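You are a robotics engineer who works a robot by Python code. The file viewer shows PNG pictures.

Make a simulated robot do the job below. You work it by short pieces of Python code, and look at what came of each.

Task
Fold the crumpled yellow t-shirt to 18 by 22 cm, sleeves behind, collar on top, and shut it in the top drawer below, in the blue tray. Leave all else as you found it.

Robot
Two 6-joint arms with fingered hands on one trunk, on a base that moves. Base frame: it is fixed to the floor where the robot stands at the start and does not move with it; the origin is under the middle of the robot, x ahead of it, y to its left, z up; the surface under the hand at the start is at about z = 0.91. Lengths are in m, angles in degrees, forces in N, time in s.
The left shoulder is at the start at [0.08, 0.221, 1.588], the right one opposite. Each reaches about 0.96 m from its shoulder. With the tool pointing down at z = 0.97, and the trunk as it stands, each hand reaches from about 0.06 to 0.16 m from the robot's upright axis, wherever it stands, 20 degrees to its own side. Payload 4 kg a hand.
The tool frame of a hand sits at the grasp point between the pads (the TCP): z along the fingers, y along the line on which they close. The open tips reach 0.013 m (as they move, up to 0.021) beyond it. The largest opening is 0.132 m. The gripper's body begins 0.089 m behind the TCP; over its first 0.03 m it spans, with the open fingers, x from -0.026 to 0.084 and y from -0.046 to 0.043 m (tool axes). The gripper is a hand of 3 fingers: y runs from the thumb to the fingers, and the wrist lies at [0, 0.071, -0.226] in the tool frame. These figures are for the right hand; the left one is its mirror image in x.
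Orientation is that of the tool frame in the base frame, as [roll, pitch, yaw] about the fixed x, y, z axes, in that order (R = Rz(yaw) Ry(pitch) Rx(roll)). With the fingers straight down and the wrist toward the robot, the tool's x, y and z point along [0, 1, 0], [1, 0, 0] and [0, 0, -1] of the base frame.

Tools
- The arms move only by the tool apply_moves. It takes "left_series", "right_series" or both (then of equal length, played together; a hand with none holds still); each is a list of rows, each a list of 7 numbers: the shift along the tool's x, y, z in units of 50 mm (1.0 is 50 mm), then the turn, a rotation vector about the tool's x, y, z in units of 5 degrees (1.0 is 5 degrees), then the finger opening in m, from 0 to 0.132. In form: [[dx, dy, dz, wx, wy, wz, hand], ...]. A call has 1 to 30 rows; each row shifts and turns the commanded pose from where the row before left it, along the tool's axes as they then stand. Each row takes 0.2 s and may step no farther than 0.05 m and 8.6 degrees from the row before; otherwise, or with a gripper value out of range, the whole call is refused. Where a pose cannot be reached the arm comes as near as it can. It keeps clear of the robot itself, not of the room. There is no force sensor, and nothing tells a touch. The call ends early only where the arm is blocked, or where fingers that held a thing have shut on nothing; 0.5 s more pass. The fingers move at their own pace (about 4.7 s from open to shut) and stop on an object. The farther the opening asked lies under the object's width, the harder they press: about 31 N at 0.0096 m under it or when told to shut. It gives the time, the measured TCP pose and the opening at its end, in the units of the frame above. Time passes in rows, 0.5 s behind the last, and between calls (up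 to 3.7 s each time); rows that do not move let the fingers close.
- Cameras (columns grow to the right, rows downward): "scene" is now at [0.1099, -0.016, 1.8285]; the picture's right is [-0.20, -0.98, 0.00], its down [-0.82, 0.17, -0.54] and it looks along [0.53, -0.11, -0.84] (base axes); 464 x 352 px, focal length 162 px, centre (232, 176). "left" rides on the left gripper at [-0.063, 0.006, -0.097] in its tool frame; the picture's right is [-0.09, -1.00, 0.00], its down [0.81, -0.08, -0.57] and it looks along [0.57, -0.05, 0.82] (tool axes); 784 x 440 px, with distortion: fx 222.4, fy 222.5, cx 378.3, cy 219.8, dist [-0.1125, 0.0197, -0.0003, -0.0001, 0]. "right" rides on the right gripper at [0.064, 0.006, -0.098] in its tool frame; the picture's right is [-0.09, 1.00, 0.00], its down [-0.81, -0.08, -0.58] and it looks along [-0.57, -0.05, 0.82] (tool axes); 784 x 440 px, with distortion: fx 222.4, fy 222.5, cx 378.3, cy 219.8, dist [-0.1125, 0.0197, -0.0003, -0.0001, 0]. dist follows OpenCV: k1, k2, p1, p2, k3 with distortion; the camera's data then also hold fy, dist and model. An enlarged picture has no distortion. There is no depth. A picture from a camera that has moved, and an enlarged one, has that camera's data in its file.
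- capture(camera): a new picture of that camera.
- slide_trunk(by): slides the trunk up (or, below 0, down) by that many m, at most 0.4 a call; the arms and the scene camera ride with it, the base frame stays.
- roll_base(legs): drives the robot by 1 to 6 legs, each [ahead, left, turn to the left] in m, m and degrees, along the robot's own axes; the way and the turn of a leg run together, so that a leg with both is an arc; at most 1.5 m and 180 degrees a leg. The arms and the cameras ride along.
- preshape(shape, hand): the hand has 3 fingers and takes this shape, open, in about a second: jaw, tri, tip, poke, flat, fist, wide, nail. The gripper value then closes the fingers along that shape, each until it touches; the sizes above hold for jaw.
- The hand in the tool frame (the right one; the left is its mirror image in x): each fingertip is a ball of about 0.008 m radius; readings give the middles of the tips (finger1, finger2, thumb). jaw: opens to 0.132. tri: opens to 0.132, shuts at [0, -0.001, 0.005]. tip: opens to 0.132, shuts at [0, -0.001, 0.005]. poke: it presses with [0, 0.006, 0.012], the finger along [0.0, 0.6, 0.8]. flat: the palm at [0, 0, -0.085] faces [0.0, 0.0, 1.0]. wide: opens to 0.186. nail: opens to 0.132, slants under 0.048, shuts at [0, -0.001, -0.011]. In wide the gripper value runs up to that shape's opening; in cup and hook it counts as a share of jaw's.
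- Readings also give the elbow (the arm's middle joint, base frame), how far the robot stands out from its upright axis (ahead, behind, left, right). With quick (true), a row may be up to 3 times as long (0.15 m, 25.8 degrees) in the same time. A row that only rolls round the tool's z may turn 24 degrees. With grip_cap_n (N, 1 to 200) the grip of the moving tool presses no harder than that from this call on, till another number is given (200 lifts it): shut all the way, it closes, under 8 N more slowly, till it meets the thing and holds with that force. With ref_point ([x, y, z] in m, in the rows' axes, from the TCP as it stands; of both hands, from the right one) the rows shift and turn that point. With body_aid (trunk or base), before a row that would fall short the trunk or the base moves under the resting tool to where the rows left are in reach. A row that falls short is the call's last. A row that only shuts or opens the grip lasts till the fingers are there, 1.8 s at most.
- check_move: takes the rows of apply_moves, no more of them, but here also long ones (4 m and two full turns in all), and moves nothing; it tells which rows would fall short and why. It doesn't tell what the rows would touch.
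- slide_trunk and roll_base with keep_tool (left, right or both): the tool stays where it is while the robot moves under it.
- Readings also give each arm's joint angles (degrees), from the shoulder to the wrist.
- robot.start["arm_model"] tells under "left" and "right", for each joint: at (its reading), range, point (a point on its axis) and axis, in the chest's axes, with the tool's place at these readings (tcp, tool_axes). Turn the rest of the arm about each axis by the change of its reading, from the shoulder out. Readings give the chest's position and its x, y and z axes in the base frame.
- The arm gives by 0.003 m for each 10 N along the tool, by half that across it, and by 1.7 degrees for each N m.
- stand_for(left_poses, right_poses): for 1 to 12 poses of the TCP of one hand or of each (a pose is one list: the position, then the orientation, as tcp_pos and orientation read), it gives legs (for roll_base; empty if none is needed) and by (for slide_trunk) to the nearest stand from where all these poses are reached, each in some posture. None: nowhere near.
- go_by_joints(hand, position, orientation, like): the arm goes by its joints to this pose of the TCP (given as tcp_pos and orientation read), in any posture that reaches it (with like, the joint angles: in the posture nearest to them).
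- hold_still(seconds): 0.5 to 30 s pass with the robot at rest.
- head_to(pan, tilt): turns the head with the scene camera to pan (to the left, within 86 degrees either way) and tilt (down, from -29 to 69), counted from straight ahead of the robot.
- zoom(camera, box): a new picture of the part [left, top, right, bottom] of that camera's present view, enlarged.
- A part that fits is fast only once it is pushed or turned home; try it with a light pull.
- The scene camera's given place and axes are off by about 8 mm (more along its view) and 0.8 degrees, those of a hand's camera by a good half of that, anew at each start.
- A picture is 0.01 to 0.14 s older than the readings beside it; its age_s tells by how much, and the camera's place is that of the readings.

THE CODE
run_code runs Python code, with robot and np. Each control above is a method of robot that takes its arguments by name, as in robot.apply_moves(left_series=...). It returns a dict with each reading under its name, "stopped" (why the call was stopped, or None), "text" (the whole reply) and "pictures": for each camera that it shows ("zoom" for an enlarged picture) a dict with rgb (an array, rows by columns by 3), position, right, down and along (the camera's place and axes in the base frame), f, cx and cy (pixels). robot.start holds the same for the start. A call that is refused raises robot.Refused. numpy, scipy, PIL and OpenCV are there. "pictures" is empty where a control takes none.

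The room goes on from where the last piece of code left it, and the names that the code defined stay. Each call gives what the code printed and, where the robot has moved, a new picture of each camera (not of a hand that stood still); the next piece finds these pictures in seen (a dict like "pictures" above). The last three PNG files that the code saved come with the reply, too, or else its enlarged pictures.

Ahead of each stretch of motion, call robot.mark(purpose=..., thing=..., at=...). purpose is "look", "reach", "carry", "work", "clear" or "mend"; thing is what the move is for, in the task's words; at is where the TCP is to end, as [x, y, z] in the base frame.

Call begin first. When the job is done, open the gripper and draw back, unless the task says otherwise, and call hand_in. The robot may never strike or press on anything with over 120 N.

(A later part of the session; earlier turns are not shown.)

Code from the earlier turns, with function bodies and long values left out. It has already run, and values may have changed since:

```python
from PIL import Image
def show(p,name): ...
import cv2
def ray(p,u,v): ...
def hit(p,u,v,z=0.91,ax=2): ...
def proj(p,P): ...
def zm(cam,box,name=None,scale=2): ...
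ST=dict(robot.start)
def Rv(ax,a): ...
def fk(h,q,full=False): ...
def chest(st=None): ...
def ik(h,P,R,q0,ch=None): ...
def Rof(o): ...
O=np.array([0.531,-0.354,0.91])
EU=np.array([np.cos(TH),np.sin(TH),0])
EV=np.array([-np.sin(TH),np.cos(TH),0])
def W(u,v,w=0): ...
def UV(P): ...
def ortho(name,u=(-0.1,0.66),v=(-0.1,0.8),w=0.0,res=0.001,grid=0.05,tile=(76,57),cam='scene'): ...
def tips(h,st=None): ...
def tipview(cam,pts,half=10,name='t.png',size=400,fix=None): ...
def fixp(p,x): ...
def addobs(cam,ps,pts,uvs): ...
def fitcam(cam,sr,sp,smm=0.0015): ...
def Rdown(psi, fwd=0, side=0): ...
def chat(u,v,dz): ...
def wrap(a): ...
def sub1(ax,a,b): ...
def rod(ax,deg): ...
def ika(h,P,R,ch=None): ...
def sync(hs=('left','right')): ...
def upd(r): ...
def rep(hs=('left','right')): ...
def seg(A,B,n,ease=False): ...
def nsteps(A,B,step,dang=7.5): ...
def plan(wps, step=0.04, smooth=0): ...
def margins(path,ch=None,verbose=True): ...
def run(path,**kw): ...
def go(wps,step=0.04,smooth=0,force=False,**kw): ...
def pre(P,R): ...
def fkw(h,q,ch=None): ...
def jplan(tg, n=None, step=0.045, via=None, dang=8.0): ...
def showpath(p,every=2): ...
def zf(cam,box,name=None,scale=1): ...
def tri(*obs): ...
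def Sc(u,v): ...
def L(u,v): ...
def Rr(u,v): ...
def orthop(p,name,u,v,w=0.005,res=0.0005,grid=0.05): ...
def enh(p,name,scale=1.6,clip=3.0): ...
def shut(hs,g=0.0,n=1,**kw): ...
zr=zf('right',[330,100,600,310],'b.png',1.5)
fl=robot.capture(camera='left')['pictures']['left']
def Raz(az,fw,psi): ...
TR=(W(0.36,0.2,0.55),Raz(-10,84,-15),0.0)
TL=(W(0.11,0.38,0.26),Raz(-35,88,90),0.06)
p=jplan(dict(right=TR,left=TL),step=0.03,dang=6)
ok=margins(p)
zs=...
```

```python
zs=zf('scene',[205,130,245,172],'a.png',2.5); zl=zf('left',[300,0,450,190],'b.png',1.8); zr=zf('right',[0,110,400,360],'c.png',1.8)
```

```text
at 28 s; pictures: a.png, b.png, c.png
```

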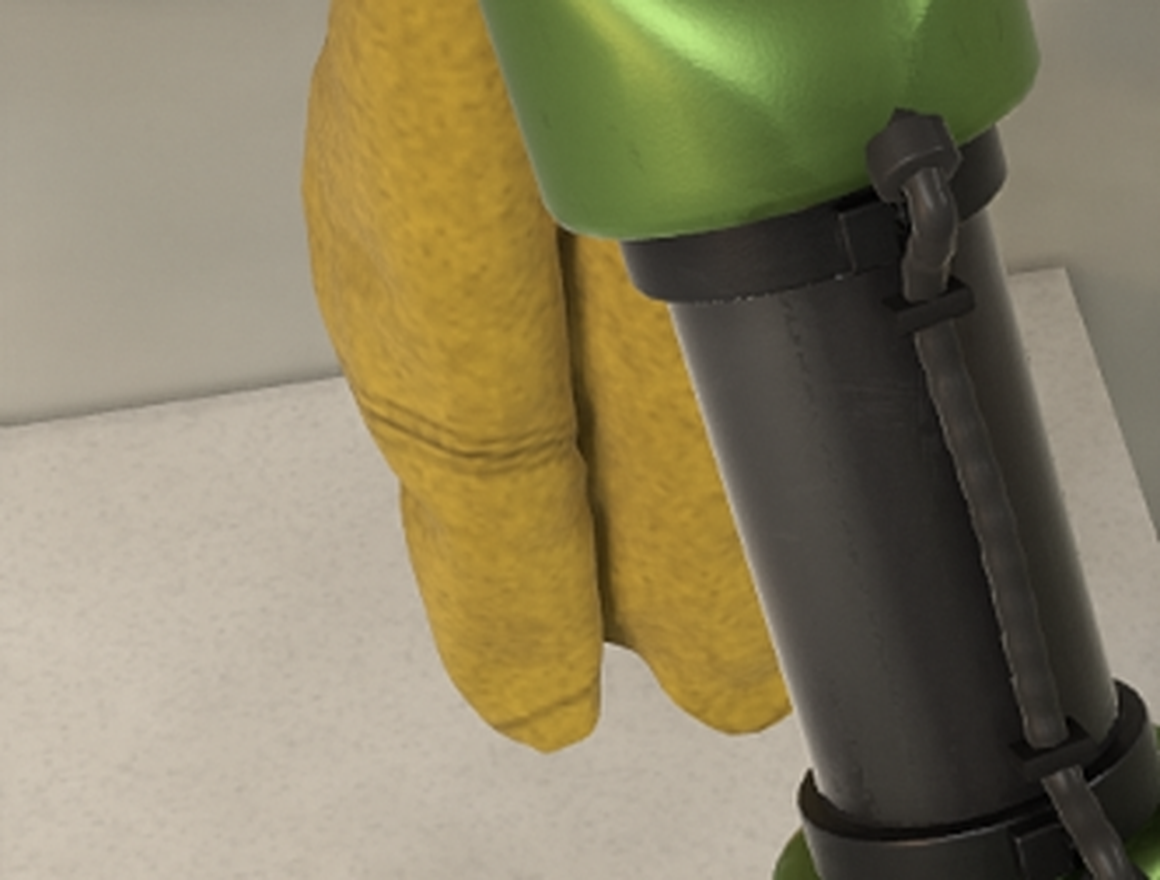

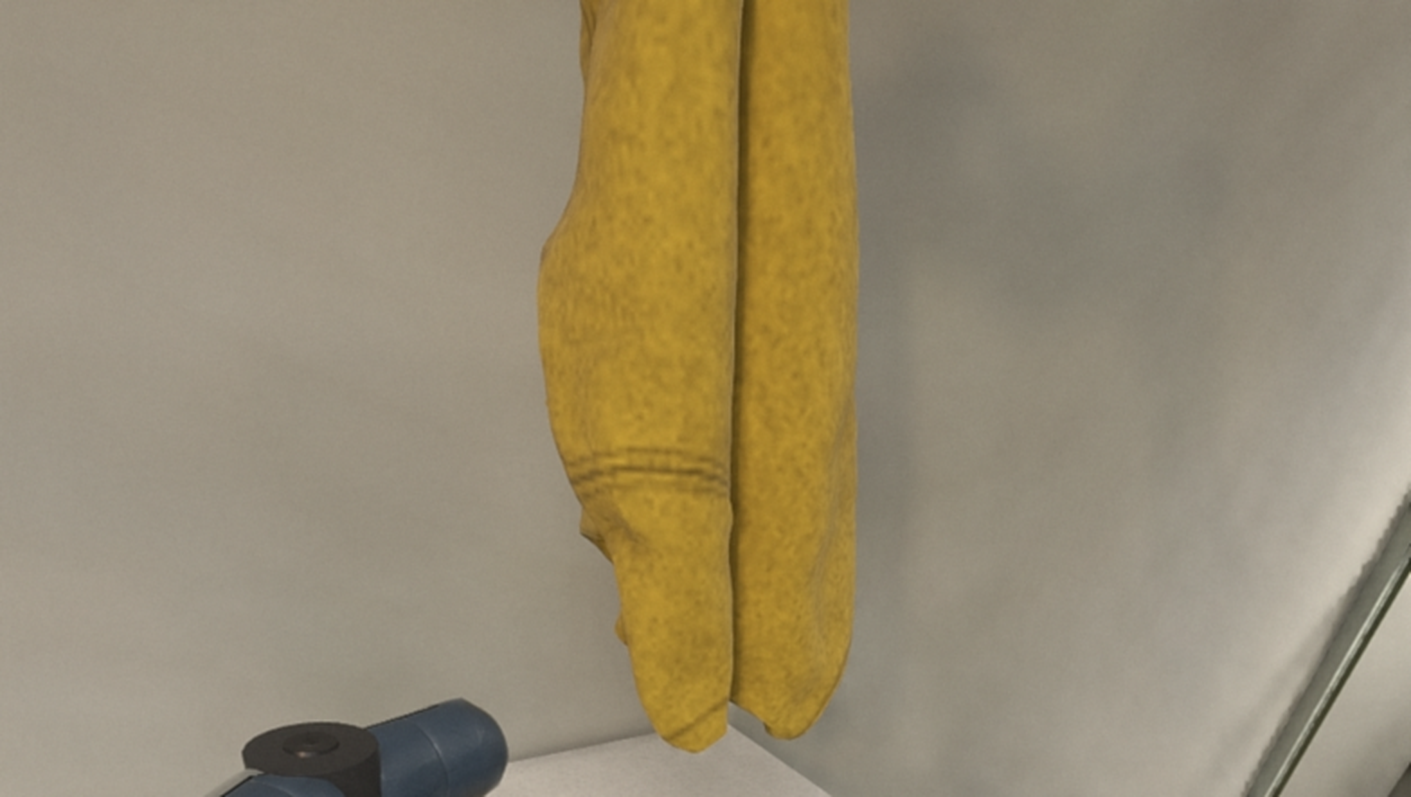

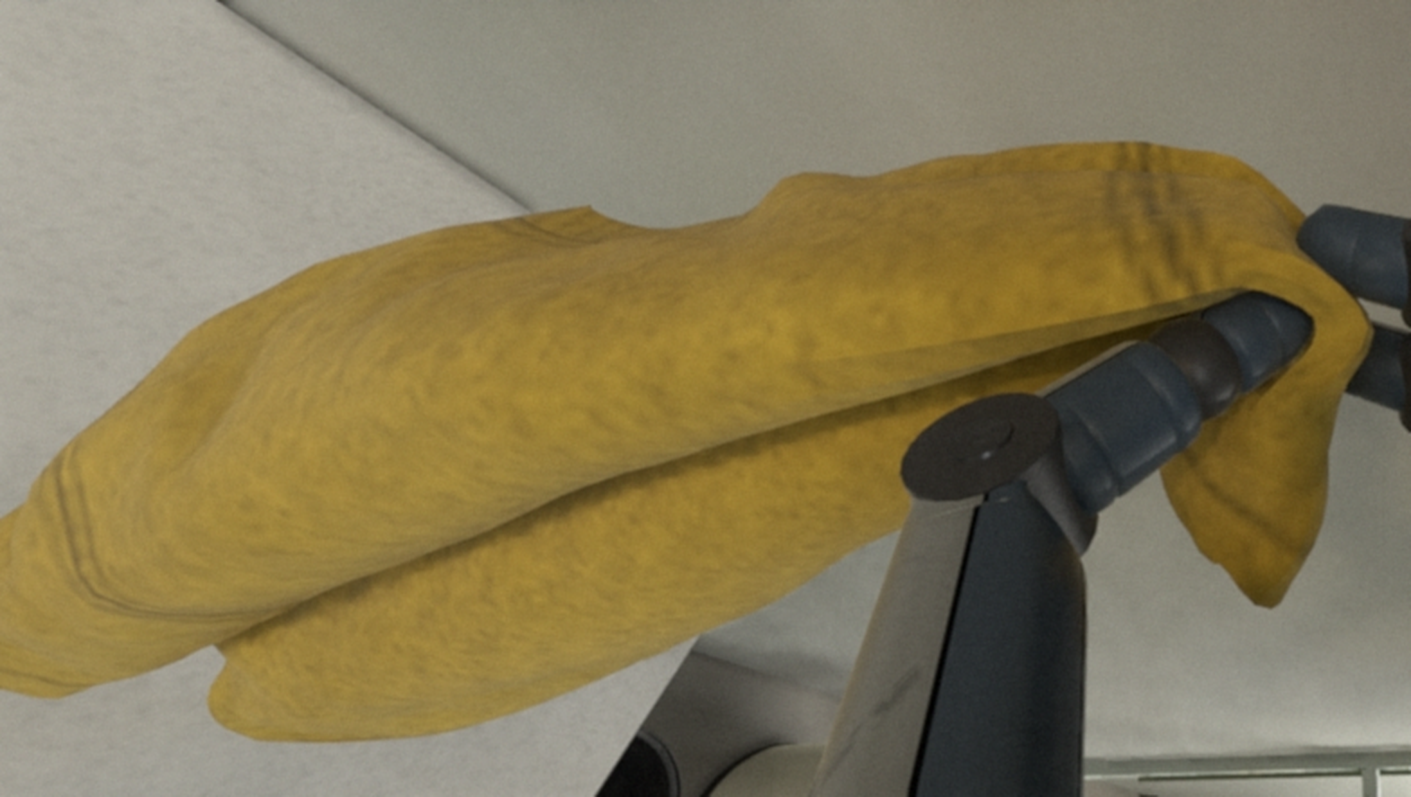

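```python
feats=dict(cuff_bottom=[Sc(548,752),L(695,753)],cuffline_mid=[Sc(545,712),L(700,722)],seam_mid=[Sc(490,458),L(650,470),Rr(95,595)],seam_right=[Sc(576,442),L(728,482)],seam_left=[Sc(368,410),L(572,475)],
  body_bottom=[Sc(745,734),L(790,740),Rr(215,705)],bulge=[Sc(305,185),L(541,270)])
for k,o in feats.items():
    X,e=tri(*o); print(k,UV(X),e)
# visual hull slices from the three views
def mask(p):
    hsv=cv2.cvtColor(p['rgb'],cv2.COLOR_RGB2HSV); return (hsv[...,0]>12)&(hsv[...,0]<32)&(hsv[...,1]>120)
def bg(p):
    hsv=cv2.cvtColor(p['rgb'],cv2.COLOR_RGB2HSV); return (hsv[...,1]<60)&(hsv[...,2]>110)
ims=[]
for w in (0.30,0.24,0.21,0.18,0.15,0.12):
    us=np.arange(0.5,0.25,-0.001); vs=np.arange(0.32,0.08,-0.001); VV,UU=np.meshgrid(vs,us)
    PP=(O+UU[...,None]*EU+VV[...,None]*EV+np.array([0,0,w])).reshape(-1,3); ch=[]
    for q in (zs,zl,zr):
        px=proj(q,PP).reshape(*UU.shape,2).astype(np.float32)
        ch.append(cv2.remap((mask(q)*255).astype(np.uint8),px[...,0],px[...,1],cv2.INTER_NEAREST,borderValue=100))
    im=np.stack(ch,-1).copy()
    for g in range(0,250,50): cv2.line(im,(0,g),(240,g),(128,128,128)); cv2.putText(im,'%.2f'%(0.5-g/1000),(0,g+10),0,0.35,(255,128,0)); cv2.line(im,(g+20,0),(g+20,250),(128,128,128)); cv2.putText(im,'%.2f'%(0.3-g/1000),(g+20,245),0,0.35,(255,128,0))
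    ims.append(im)
Image.fromarray(np.vstack([np.hstack(ims[:3]),np.hstack(ims[3:])])).resize((1296,900)).save('o.png')
```

```text
cuff_bottom [0.321  0.2303 0.1485] [1.0, 1.0]
cuffline_mid [0.3216 0.2295 0.1652] [0.1, 0.1]
seam_mid [0.3247 0.2462 0.2722] [9.1, 13.5, 6.5]
seam_right [0.3317 0.216  0.2667] [2.8, 2.8]
seam_left [0.3603 0.2704 0.2627] [6.9, 6.9]
body_bottom [0.3139 0.1799 0.1491] [6.1, 2.9, 8.7]
bulge [0.3744 0.2764 0.3293] [5.6, 5.6]
at 28 s; pictures: o.png
```

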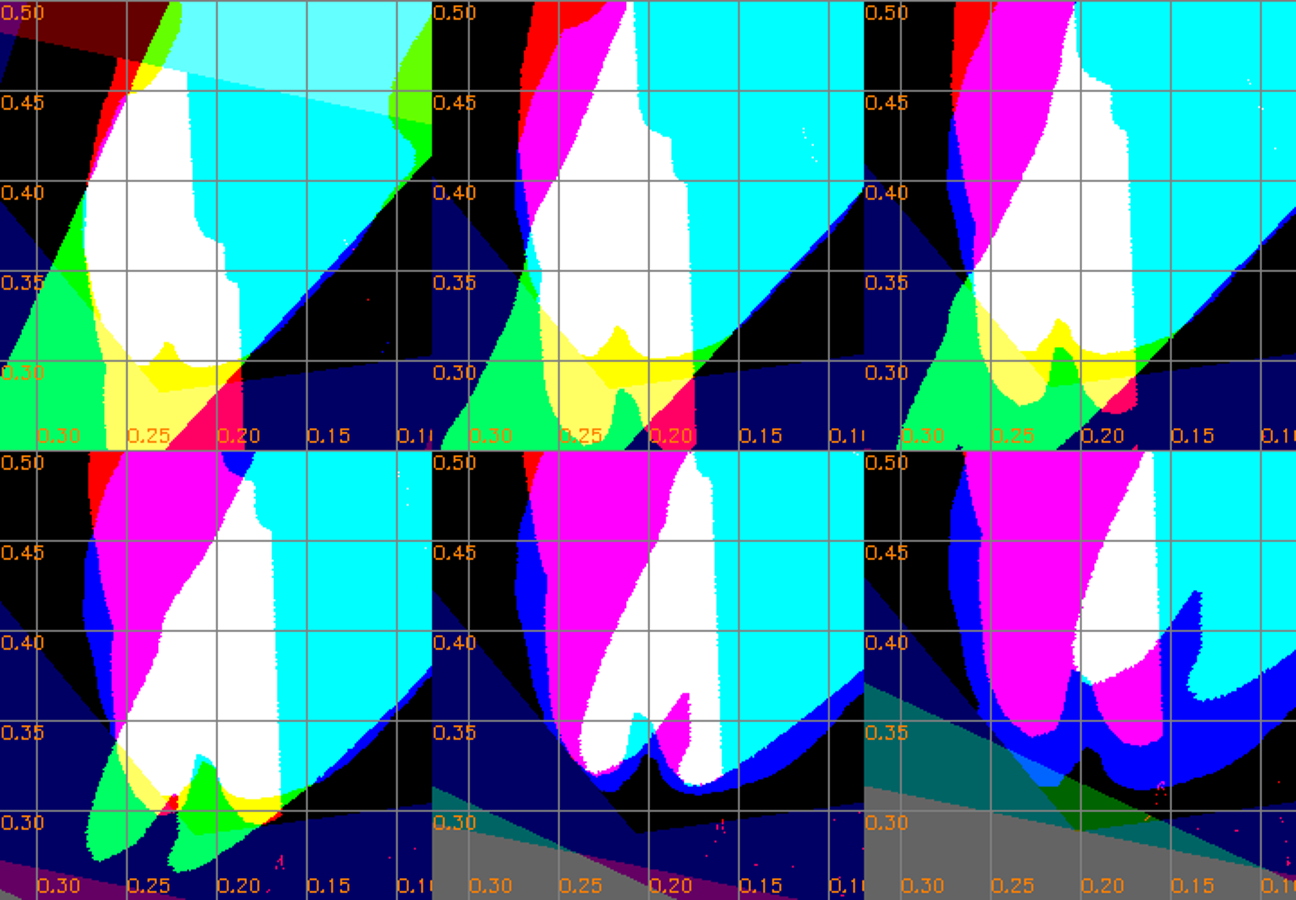

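```python
for P in ((0.3,0.15,0.52),(0.35,0.25,0.52),(0.3,0.3,0.52),(0.25,0.25,0.52)):
    print(P,[(az,fw,psi,int(ika('right',W(*P),Raz(az,fw,psi))[0][1])) for az,fw,psi in ((60,84,-15),(60,95,-15),(80,95,-15),(60,95,10),(80,95,20),(80,84,-40),(80,105,-15),(90,110,0))])
for P in ((0.2,0.36,0.24),(0.28,0.36,0.24),(0.28,0.26,0.24)):
    print(P,[(az,fw,psi,int(ika('left',W(*P),Raz(az,fw,psi))[0][1])) for az,fw,psi in ((-50,90,90),(-60,90,90),(-75,90,90),(-60,65,90),(-75,65,90),(-75,65,110),(-60,90,-90),(-75,90,-90),(-90,90,-90))])
print(ika('left',W(0.28,0.36,0.24),Raz(-75,90,90)))
```

```text
(0.3, 0.15, 0.52) [(60, 84, -15, -4), (60, 95, -15, 5), (80, 95, -15, -5), (60, 95, 10, 15), (80, 95, 20, 12), (80, 84, -40, -19), (80, 105, -15, 0), (90, 110, 0, 3)]
(0.35, 0.25, 0.52) [(60, 84, -15, 4), (60, 95, -15, 14), (80, 95, -15, 4), (60, 95, 10, 24), (80, 95, 20, 21), (80, 84, -40, -9), (80, 105, -15, 10), (90, 110, 0, 14)]
(0.3, 0.3, 0.52) [(60, 84, -15, 3), (60, 95, -15, 15), (80, 95, -15, 4), (60, 95, 10, 23), (80, 95, 20, 21), (80, 84, -40, -8), (80, 105, -15, 12), (90, 110, 0, 15)]
(0.25, 0.25, 0.52) [(60, 84, -15, -2), (60, 95, -15, 9), (80, 95, -15, -1), (60, 95, 10, 17), (80, 95, 20, 15), (80, 84, -40, -14), (80, 105, -15, 6), (90, 110, 0, 9)]
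(0.2, 0.36, 0.24) [(-50, 90, 90, 16), (-60, 90, 90, 5), (-75, 90, 90, -8), (-60, 65, 90, 2), (-75, 65, 90, -9), (-75, 65, 110, -5), (-60, 90, -90, 3), (-75, 90, -90, -2), (-90, 90, -90, -2)]
(0.28, 0.36, 0.24) [(-50, 90, 90, 17), (-60, 90, 90, 7), (-75, 90, 90, -2), (-60, 65, 90, 5), (-75, 65, 90, -5), (-75, 65, 110, -3), (-60, 90, -90, 4), (-75, 90, -90, 1), (-90, 90, -90, 3)]
(0.28, 0.26, 0.24) [(-50, 90, 90, 29), (-60, 90, 90, 18), (-75, 90, 90, 4), (-60, 65, 90, 15), (-75, 65, 90, 3), (-75, 65, 110, 6), (-60, 90, -90, 30), (-75, 90, -90, 4), (-90, 90, -90, 5)]
[(array([   8.1444,   46.4917,    0.    ,   12.7959,   71.6647, -117.8819,  -35.2268]), np.float64(-2.8818726741549057)), (array([   8.1444,   46.4917,    0.    ,   12.7959, -108.326 ,  117.8891,  144.7819]), np.float64(-2.8890999399827137))]
at 28 s; pictures: none, as the robot has not moved
```

```python
TR=(W(0.30,0.19,0.52),Raz(98,93,28),0.0); TL=(W(0.16,0.39,0.26),Raz(-52,88,90),0.06)
p=jplan(dict(right=TR,left=TL),step=0.03,dang=6); ok=margins(p); showpath(p)
print([np.round(UV(P+R@np.array([0.064,0,-0.098])),2).tolist() for P,R,g in p['right'][::3]])
if ok:
    robot.mark(purpose='work',thing='yellow t-shirt (turn its free shoulder to the left hand)',at=[float(x) for x in TR[0]])
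    r=run(p); rep()
    zs=zf('scene',[180,100,262,190],'a.png',2.8)
```

```text
right 22 margins 13 13 13 13 13 12 12 12 12 12 12 12 11 11 11 11 11 11 11 10 10 10 | max dq 6 end q [  11.   42.    0.   80.   62. -105.  -95.]
left 22 margins 28 27 26 25 24 23 22 21 20 19 18 17 17 16 15 14 13 12 11 10 9 8 | max dq 1 end q [  15.   -2.    0.   93.   89. -107.    2.]
right (0.37 0.21 0.54) (0.38 0.22 0.53) (0.39 0.24 0.52) (0.39 0.25 0.50) (0.39 0.26 0.50) (0.38 0.26 0.49) (0.37 0.26 0.49) (0.36 0.25 0.49) (0.34 0.24 0.50) (0.33 0.23 0.51) (0.31 0.20 0.52)
left (0.11 0.38 0.26) (0.12 0.38 0.26) (0.12 0.38 0.26) (0.13 0.38 0.26) (0.13 0.38 0.26) (0.14 0.38 0.26) (0.14 0.38 0.26) (0.15 0.38 0.26) (0.15 0.38 0.26) (0.15 0.39 0.26) (0.16 0.39 0.26)
[[0.28, 0.28, 0.57], [0.28, 0.28, 0.55], [0.28, 0.27, 0.53], [0.27, 0.24, 0.52], [0.27, 0.21, 0.51], [0.26, 0.17, 0.5], [0.26, 0.13, 0.49], [0.26, 0.09, 0.48]]
t 33.3 stopped None
left uvw [0.16   0.3906 0.2598] err [ 0.0104  0.561  -0.2   ] ang 0.5 open 0.0595 q [15.5, -3.0, 0.0, 93.8, 88.9, -107.0, 1.7]
   tips [[-0.0116, 0.0378, 0.0058], [0.0127, 0.0385, 0.0047], [-0.0006, -0.0393, 0.0037]] w [0.2711 0.2468 0.2604]
right uvw [0.3018 0.1905 0.519 ] err [ 1.883   0.2994 -1.    ] ang 0.1 open 0.0083 q [11.1, 41.3, 0.0, 81.0, 61.8, -105.2, -94.7]
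   tips [[0.0127, 0.0081, 0.0027], [-0.0114, 0.0066, 0.0031], [-0.0002, -0.005, -0.0003]] w [0.5203 0.5303 0.5147]
at 33 s; pictures: scene, right, left, a.png
```

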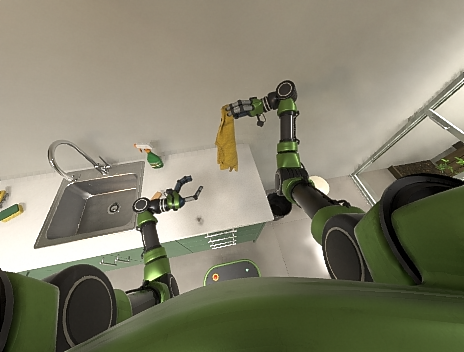

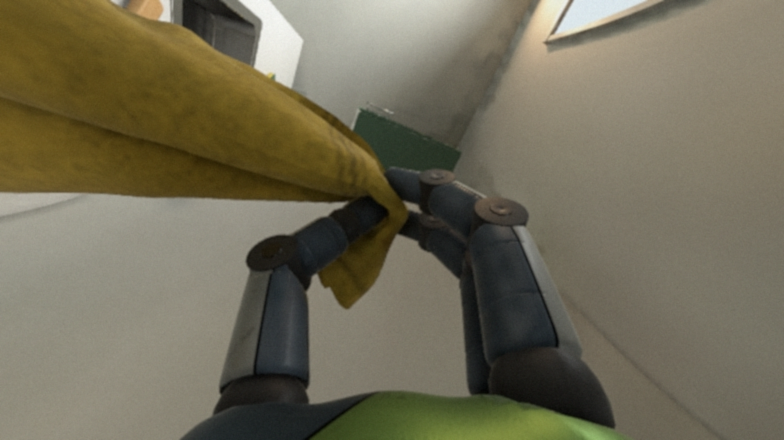

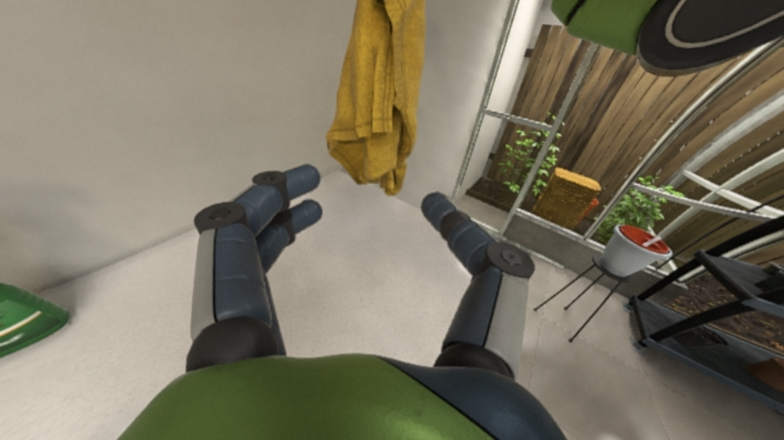

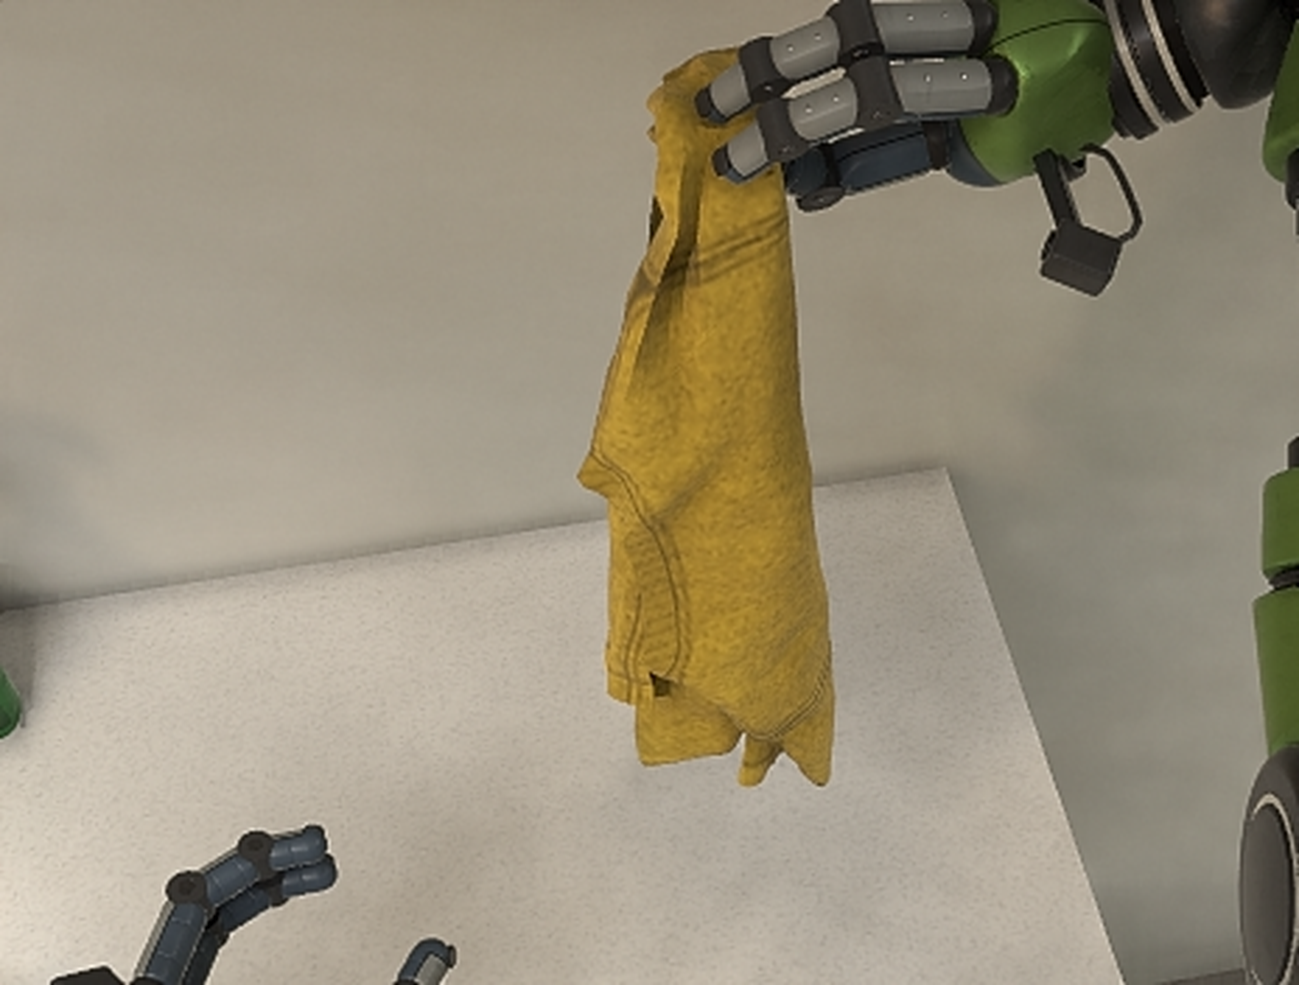

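```python
zs=zf('scene',[208,135,246,175],'a.png',2.5); zl=zf('left',[320,0,440,200],'b.png',1.8); zl2=zf('left',[345,50,435,200]); enh(zl2,'c.png',1.8,2.0)
```

```text
at 35 s; pictures: a.png, b.png, c.png
```

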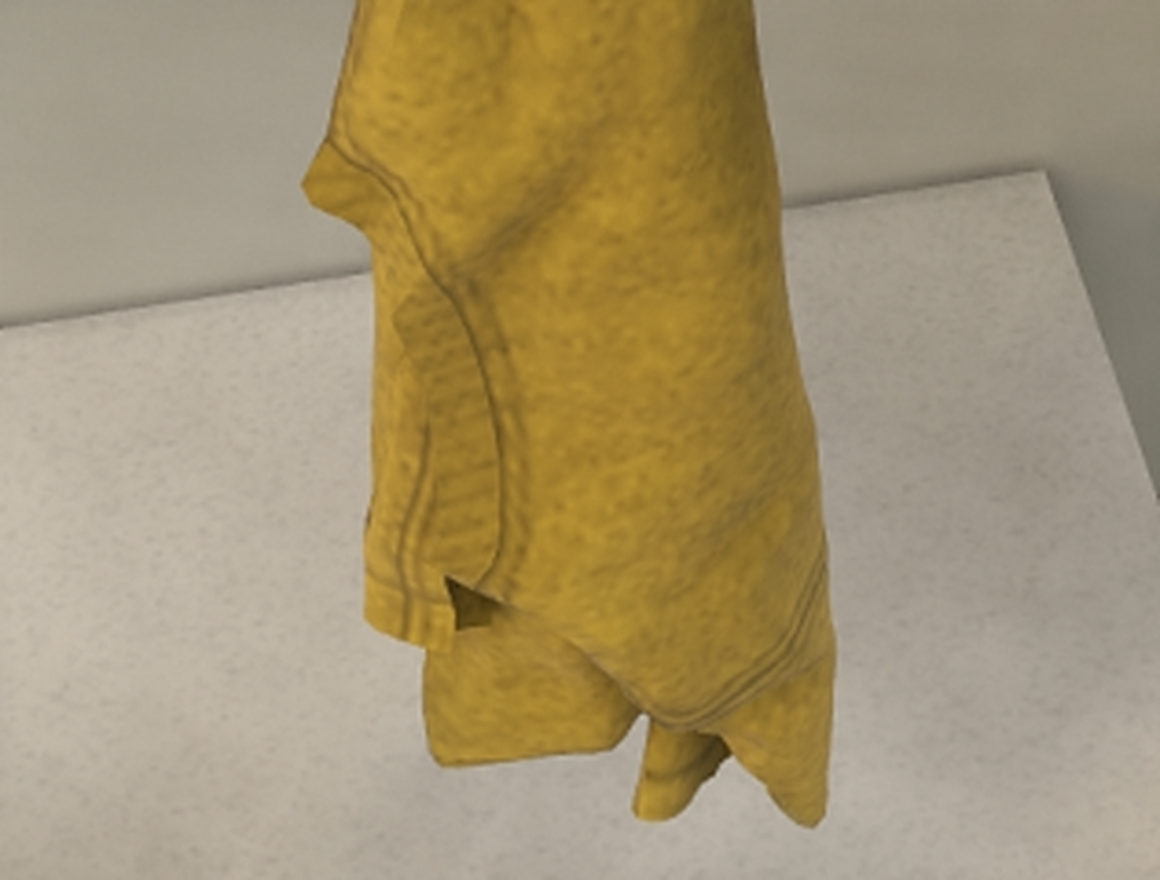

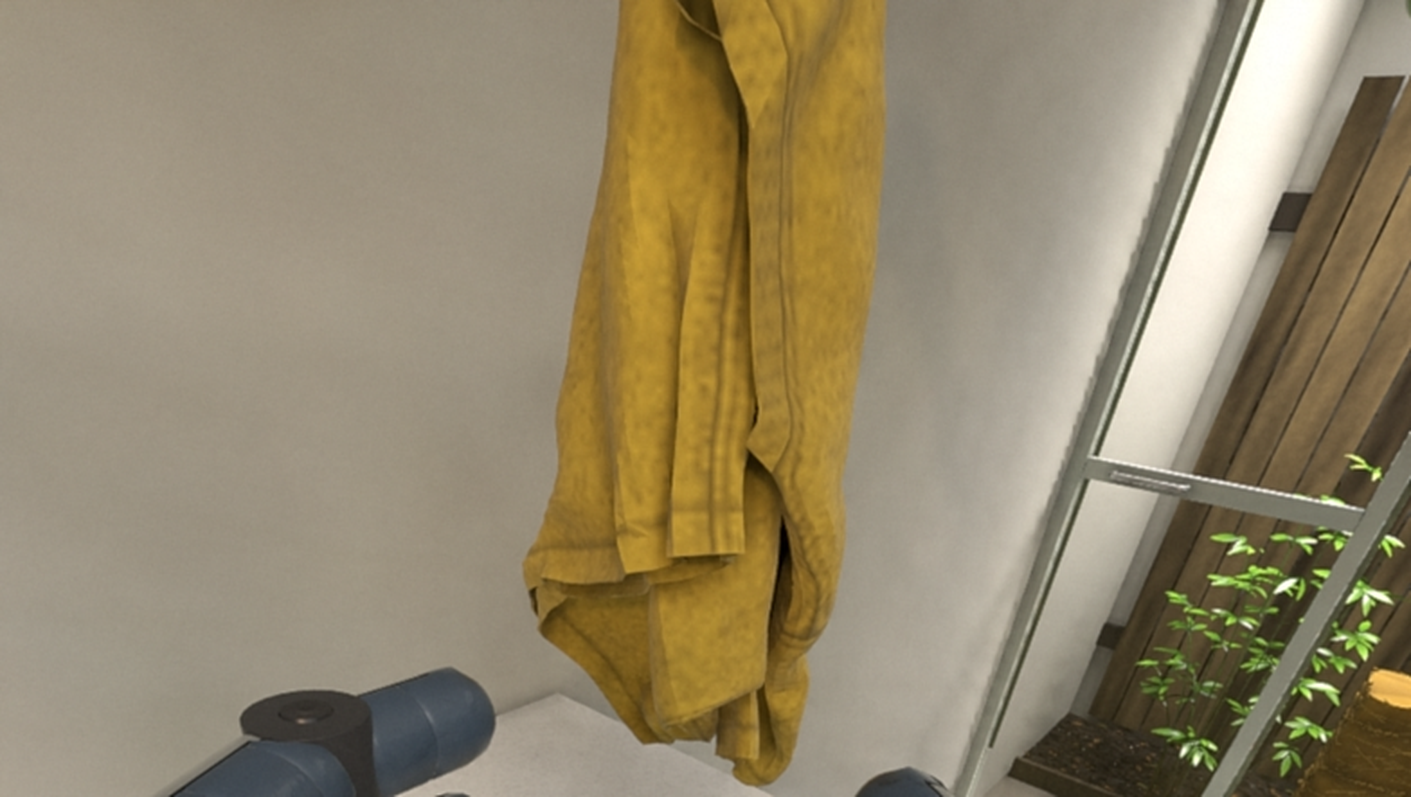

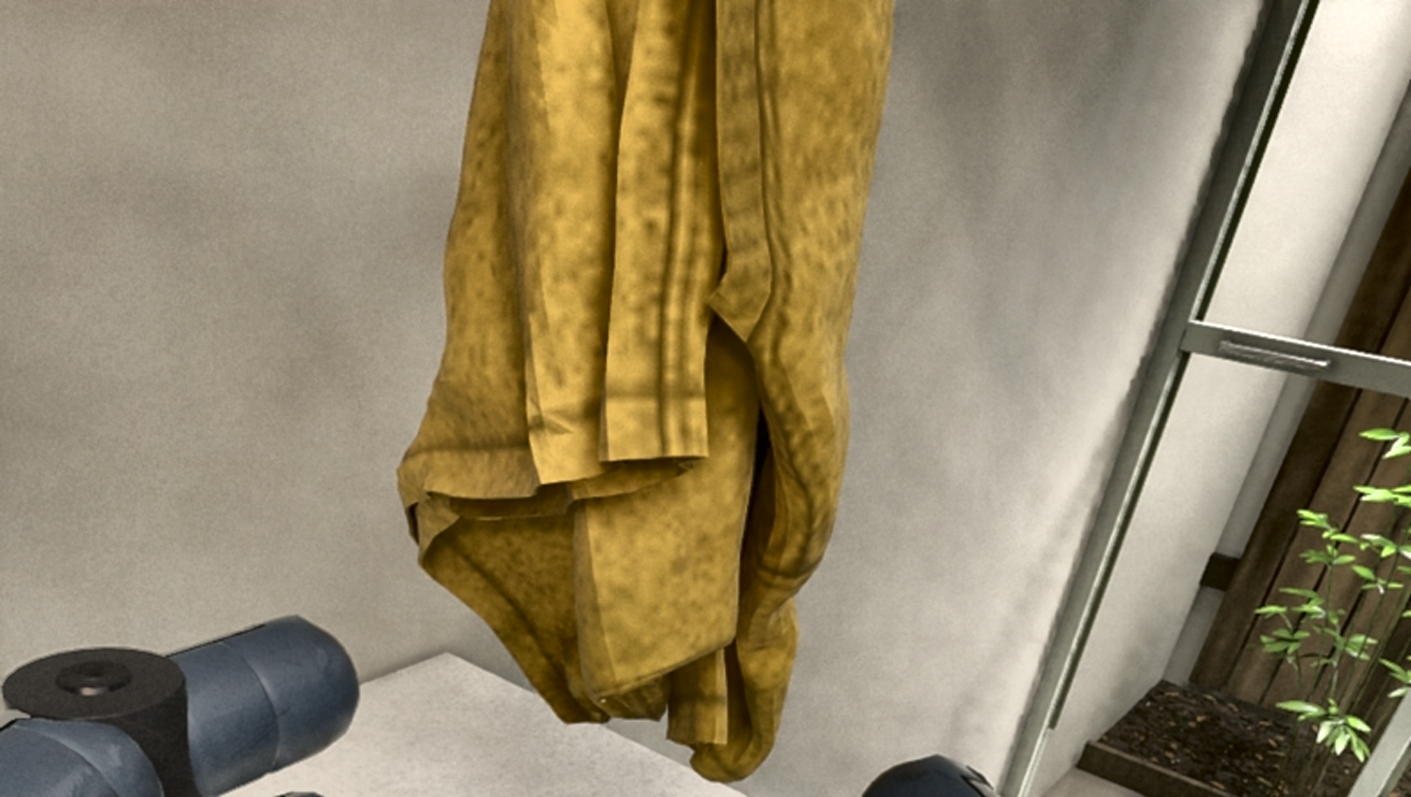

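```python
feats=dict(collar_low=[Sc(447,577),L(749,452)],collar_base=[Sc(490,597),L(772,476)],armhole=[Sc(652,716),L(783,640)],cuff=[Sc(812,828),L(757,785)],hem1=[Sc(412,640),L(712,556)],hem1R=[Sc(450,650),L(745,553)],hem1L=[Sc(366,618),L(668,557)],
  fold2=[Sc(615,747),L(763,685)],fold2L=[Sc(432,762),L(660,722)],hemcorner=[Sc(640,815),L(720,757)],collar_mid=[Sc(395,320),L(752,125)])
for k,o in feats.items():
    X,e=tri(*o); print(k,UV(X),e)
# match the shoulder edge between the views
def curve3(p1,pts1,p2,pts2,s1,s2):
    a=np.array(pts2,float); t=np.linspace(0,len(a)-1,200); d=np.stack([np.interp(t,np.arange(len(a)),a[:,i]) for i in (0,1)],1)
    for u,v in pts1:
        best=min((tri((p1,u/s1,v/s1),(p2,x/s2,y/s2)) for x,y in d),key=lambda r:r[1][0]); print((u,v),UV(best[0]),best[1])
curve3(zs,[(520,612),(560,635),(600,668),(630,700),(655,720)],zl,[(772,476),(783,515),(800,550),(814,580),(808,610),(790,640),(778,655)],2.5,1.8)
```

```text
collar_low [0.2513 0.2469 0.2876] [1.7, 1.7]
collar_base [0.2481 0.2375 0.2809] [1.0, 1.0]
armhole [0.2553 0.1997 0.2137] [1.1, 1.1]
cuff [0.2836 0.1514 0.1095] [2.0, 2.0]
hem1 [0.2568 0.2556 0.2567] [0.1, 0.1]
hem1R [0.2499 0.2472 0.2585] [0.6, 0.6]
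hem1L [0.2674 0.2654 0.2549] [0.6, 0.6]
fold2 [0.258  0.2083 0.1964] [0.6, 0.6]
fold2L [0.273  0.2543 0.1865] [2.0, 2.0]
hemcorner [0.2747 0.2017 0.148 ] [4.4, 4.4]
collar_mid [0.2609 0.2509 0.3634] [1.0, 1.0]
(520, 612) [0.2484 0.2305 0.2714] [0.0, 0.0]
(560, 635) [0.2473 0.2217 0.2615] [0.0, 0.0]
(600, 668) [0.2442 0.2132 0.2506] [0.1, 0.1]
(630, 700) [0.2436 0.2064 0.2365] [0.0, 0.0]
(655, 720) [0.2582 0.1982 0.2065] [0.3, 0.3]
at 35 s; pictures: none, as the robot has not moved
```

```python
RL=Raz(-65,106,90)
def tcp_for_finger(F,R,g): return np.array(F)-R@np.array([0,g/2+0.008,0.005])
Tpre=tcp_for_finger(W(0.249,0.238,0.226),RL,0.032)
robot.mark(purpose='reach',thing='other shoulder of the yellow t-shirt',at=[float(x) for x in tcp_for_finger(W(0.256,0.19,0.236),RL,0.032)])
r=go([dict(left=(Tpre+0.05*EV-0.012*EU-[0,0,0.008],RL,0.032),step=0.03),dict(left=(Tpre,RL,0.032),step=0.018)],smooth=1)
zs=zf('scene',[200,140,246,185],'a.png',2.5); zl=zf('left',[270,60,520,280],'b.png',1.8)
```

```text
left 8 margins 9 9 9 8 6 8 10 11 | max dq 14 end q [  -7.   25.    0.   38.   97. -104.  -36.]
t 37.6 stopped None
left uvw [0.2263 0.2323 0.2242] err [ 1.0435  0.0006 -0.4218] ang 0.3 open 0.032 q [-6.7, 23.2, 0.0, 40.7, 97.3, -103.5, -34.6]
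   tips [[-0.0126, 0.0242, 0.005], [0.0128, 0.0239, 0.0046], [-0.0006, -0.0256, 0.0048]] w [0.2376 0.213  0.2262]
at 38 s; pictures: scene, left, a.png, b.png
```

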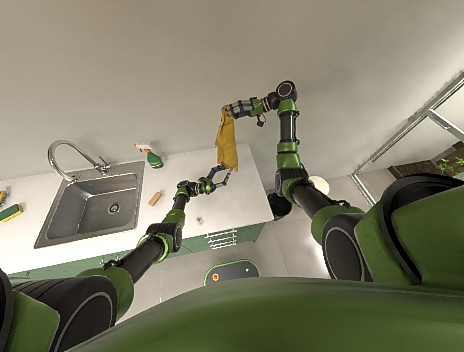

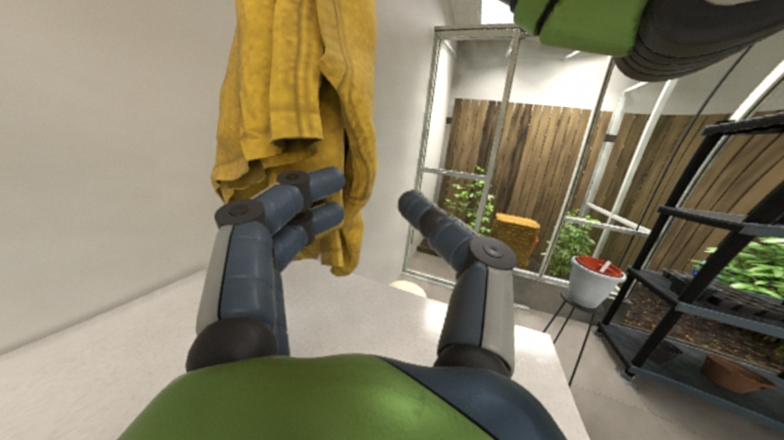

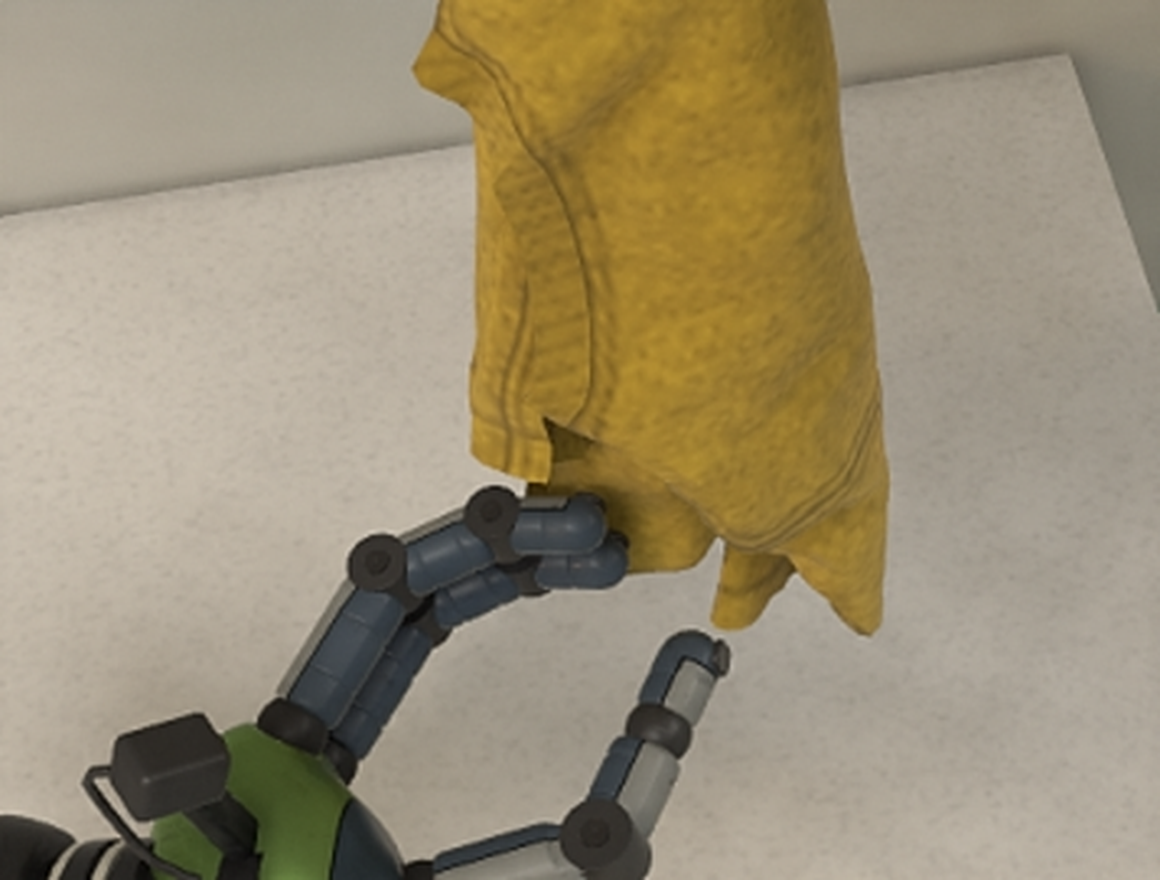

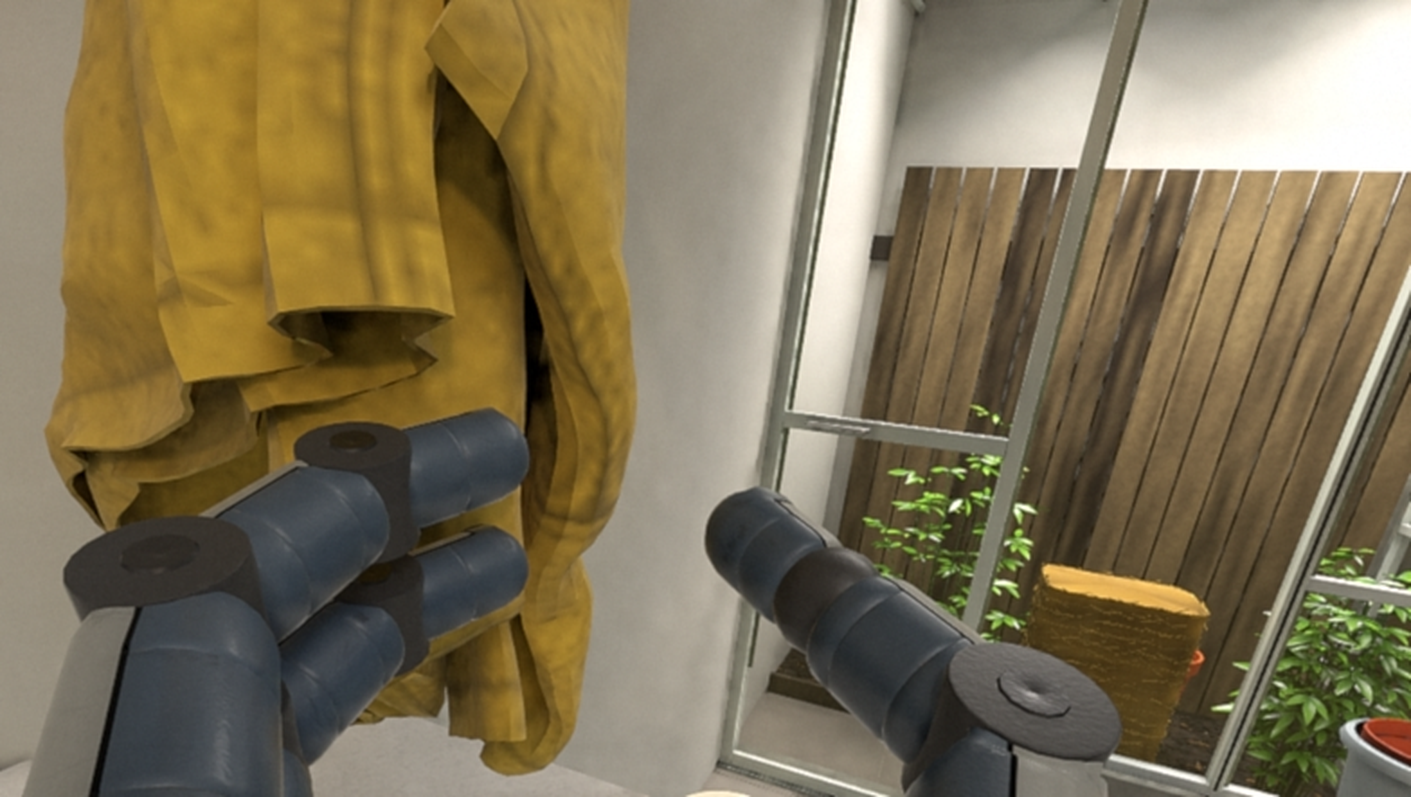

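```python
RL1=Raz(-62,103,90); RL2=Raz(-59,100,90)
r=go([dict(left=(tcp_for_finger(W(0.258,0.218,0.230),RL1,0.032),RL1,0.032),step=0.01),dict(left=(tcp_for_finger(W(0.260,0.186,0.234),RL2,0.032),RL2,0.032),step=0.01)])
zs=zf('scene',[200,140,246,185],'a.png',2.5); zl=zf('left',[270,60,520,280],'b.png',1.8)
```

```text
left 7 margins 14 16 18 20 22 24 27 | max dq 2 end q [-13.  19.   0.  53.  99. -88. -25.]
t 40.8 stopped None
left uvw [0.2377 0.1779 0.2324] err [ 0.8144 -0.0235 -0.7318] ang 0.4 open 0.032 q [-13.5, 18.2, 0.0, 54.4, 98.8, -88.1, -24.2]
   tips [[-0.0126, 0.0242, 0.005], [0.0128, 0.0239, 0.0046], [-0.0006, -0.0256, 0.0048]] w [0.2455 0.2205 0.2339]
at 41 s; pictures: scene, left, a.png, b.png
```

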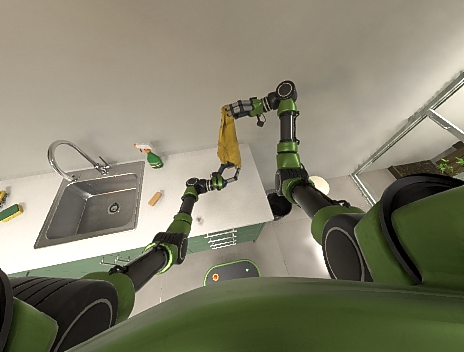

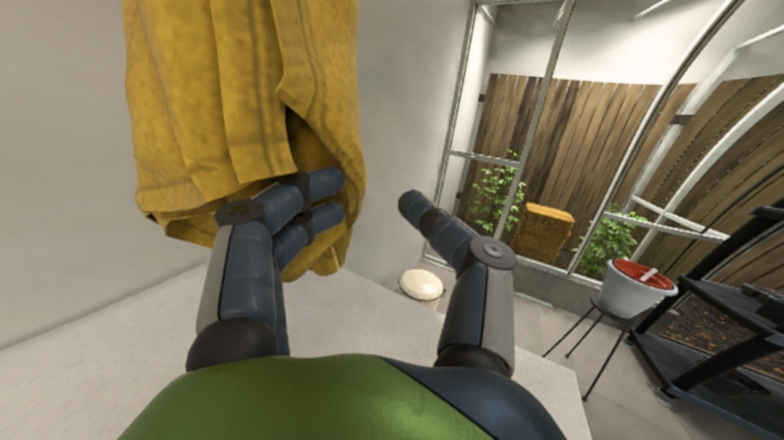

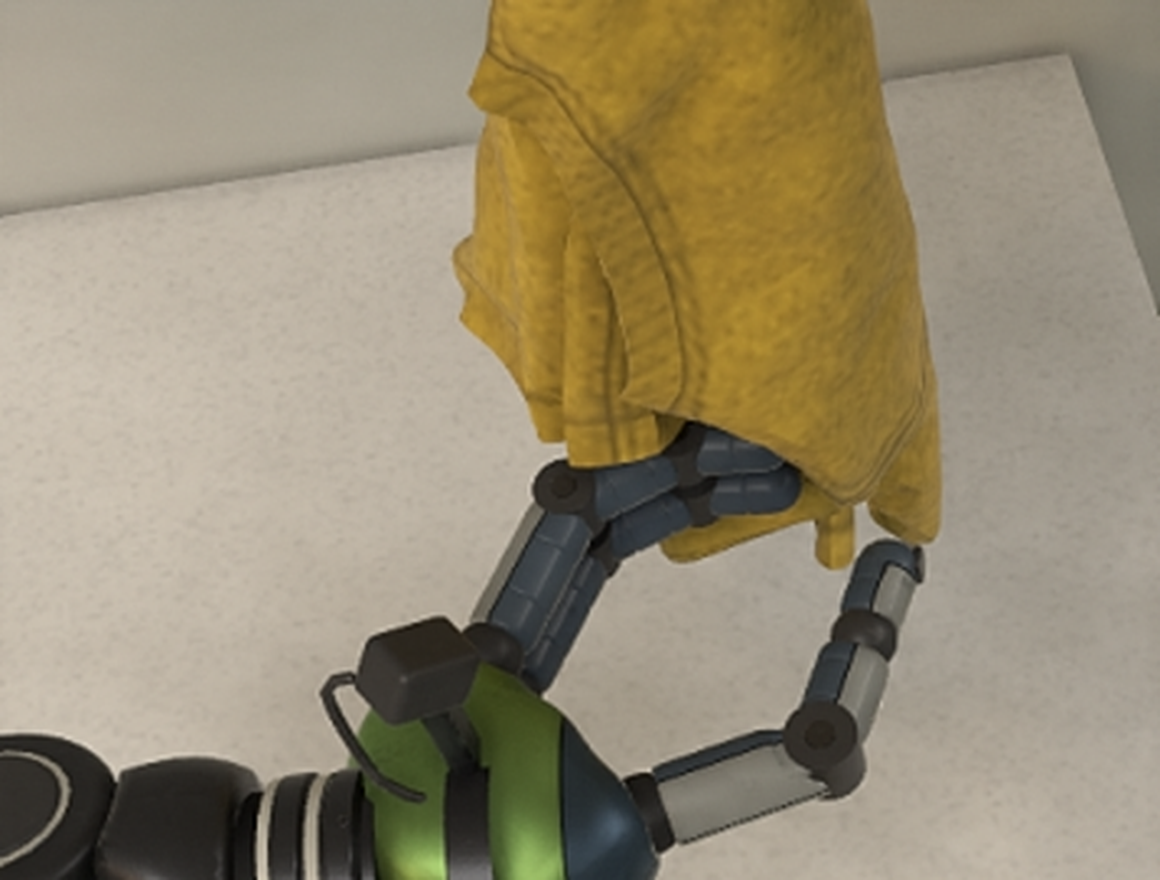

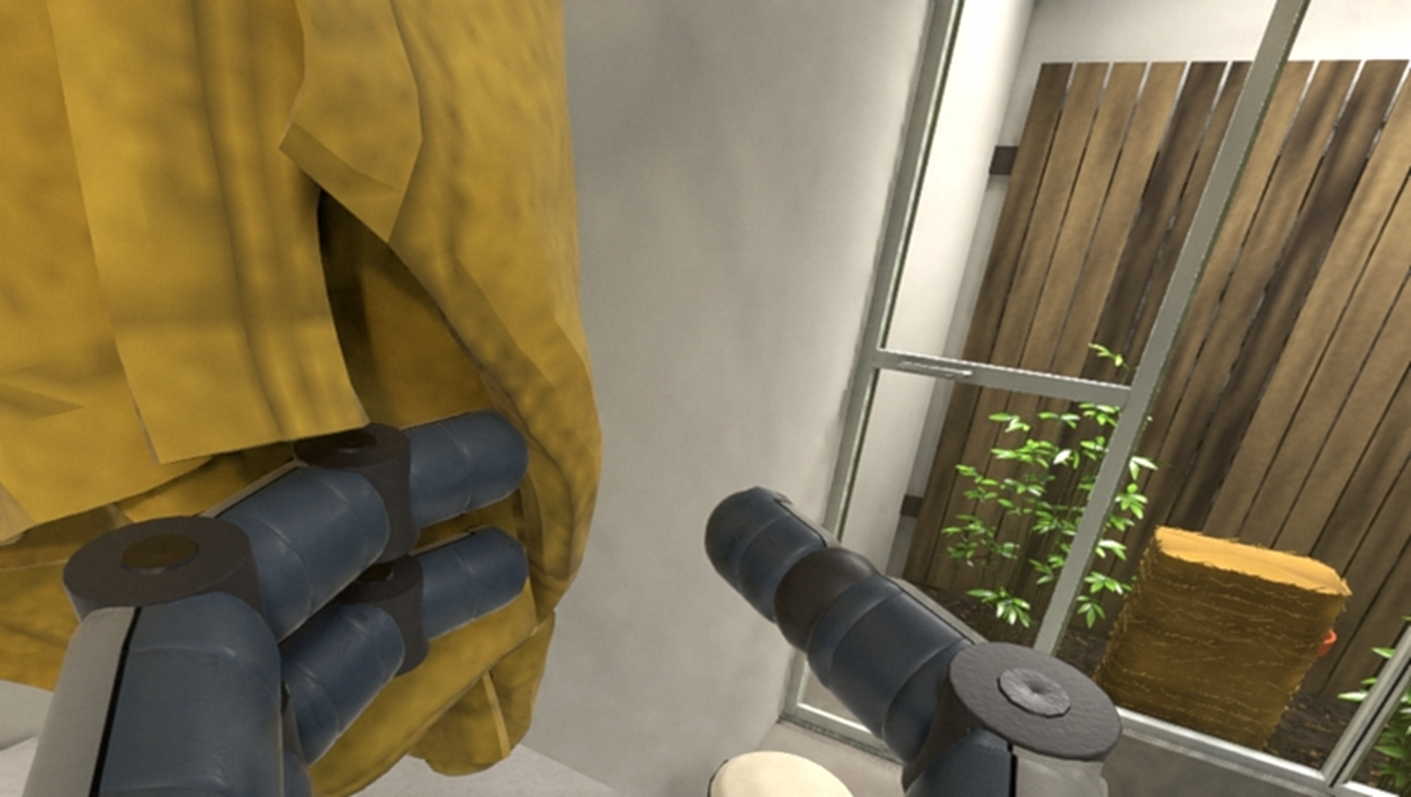

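```python
Rl=Rof(ST['left_orientation']); Pl=np.array(ST['left_tcp_pos'])
def inl(X): return Rl.T@(X-Pl)
for k,o in dict(collar_low=[Sc(622,398),L(281,147)],collar_base=[Sc(668,414),L(388,243)],armhole=[Sc(842,502),L(552,605)],hem1R=[Sc(660,455),L(365,420)],tip1=[Sc(778,490),L(490,570)],thumb=[Sc(885,568),L(750,535)]).items():
    X,e=tri(*o); print(k,UV(X),e,'tool',inl(X))
print([UV(t) for t in tips('left')])
def curve3(p1,pts1,p2,pts2,s1,s2):
    a=np.array(pts2,float); t=np.linspace(0,len(a)-1,200); d=np.stack([np.interp(t,np.arange(len(a)),a[:,i]) for i in (0,1)],1); out=[]
    for u,v in pts1:
        best=min((tri((p1,u/s1,v/s1),(p2,x/s2,y/s2)) for x,y in d),key=lambda r:r[1][0]); out.append(best[0]); print((u,v),UV(best[0]),best[1])
    return out
for X in curve3(zs,[(720,426),(760,445),(795,468),(820,490)],zl,[(388,243),(440,310),(490,385),(540,450),(565,510),(565,570),(552,605)],2.5,1.8): print(inl(X))
```

```text
collar_low [0.2539 0.2246 0.2846] [1.0, 1.0] tool [-0.0571  0.0378 -0.0221]
collar_base [0.2525 0.2128 0.2765] [0.7, 0.7] tool [-0.0474  0.0305 -0.0143]
armhole [0.2635 0.1624 0.2063] [1.2, 1.2] tool [0.0302 0.0142 0.0218]
hem1R [0.2558 0.2151 0.2552] [0.6, 0.6] tool [-0.0265  0.0346 -0.0182]
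tip1 [0.2633 0.1815 0.2201] [0.4, 0.4] tool [0.0138 0.0238 0.008 ]
thumb [0.2211 0.1605 0.2338] [0.5, 0.5] tool [-0.0002 -0.0233  0.0064]
[array([0.2599, 0.1881, 0.2455]), array([0.2616, 0.1845, 0.2205]), array([0.2182, 0.1607, 0.2339])]
(720, 426) [0.2547 0.1984 0.264 ] [0.0, 0.0]
(760, 445) [0.2545 0.1878 0.2531] [0.1, 0.1]
(795, 468) [0.2533 0.1785 0.2418] [0.0, 0.0]
(820, 490) [0.254  0.1714 0.229 ] [0.0, 0.0]
[-0.0327  0.025  -0.0031]
[-0.0205  0.0194  0.0038]
[-0.008   0.0136  0.0091]
[0.0057 0.0105 0.0132]
at 41 s; pictures: none, as the robot has not moved
```

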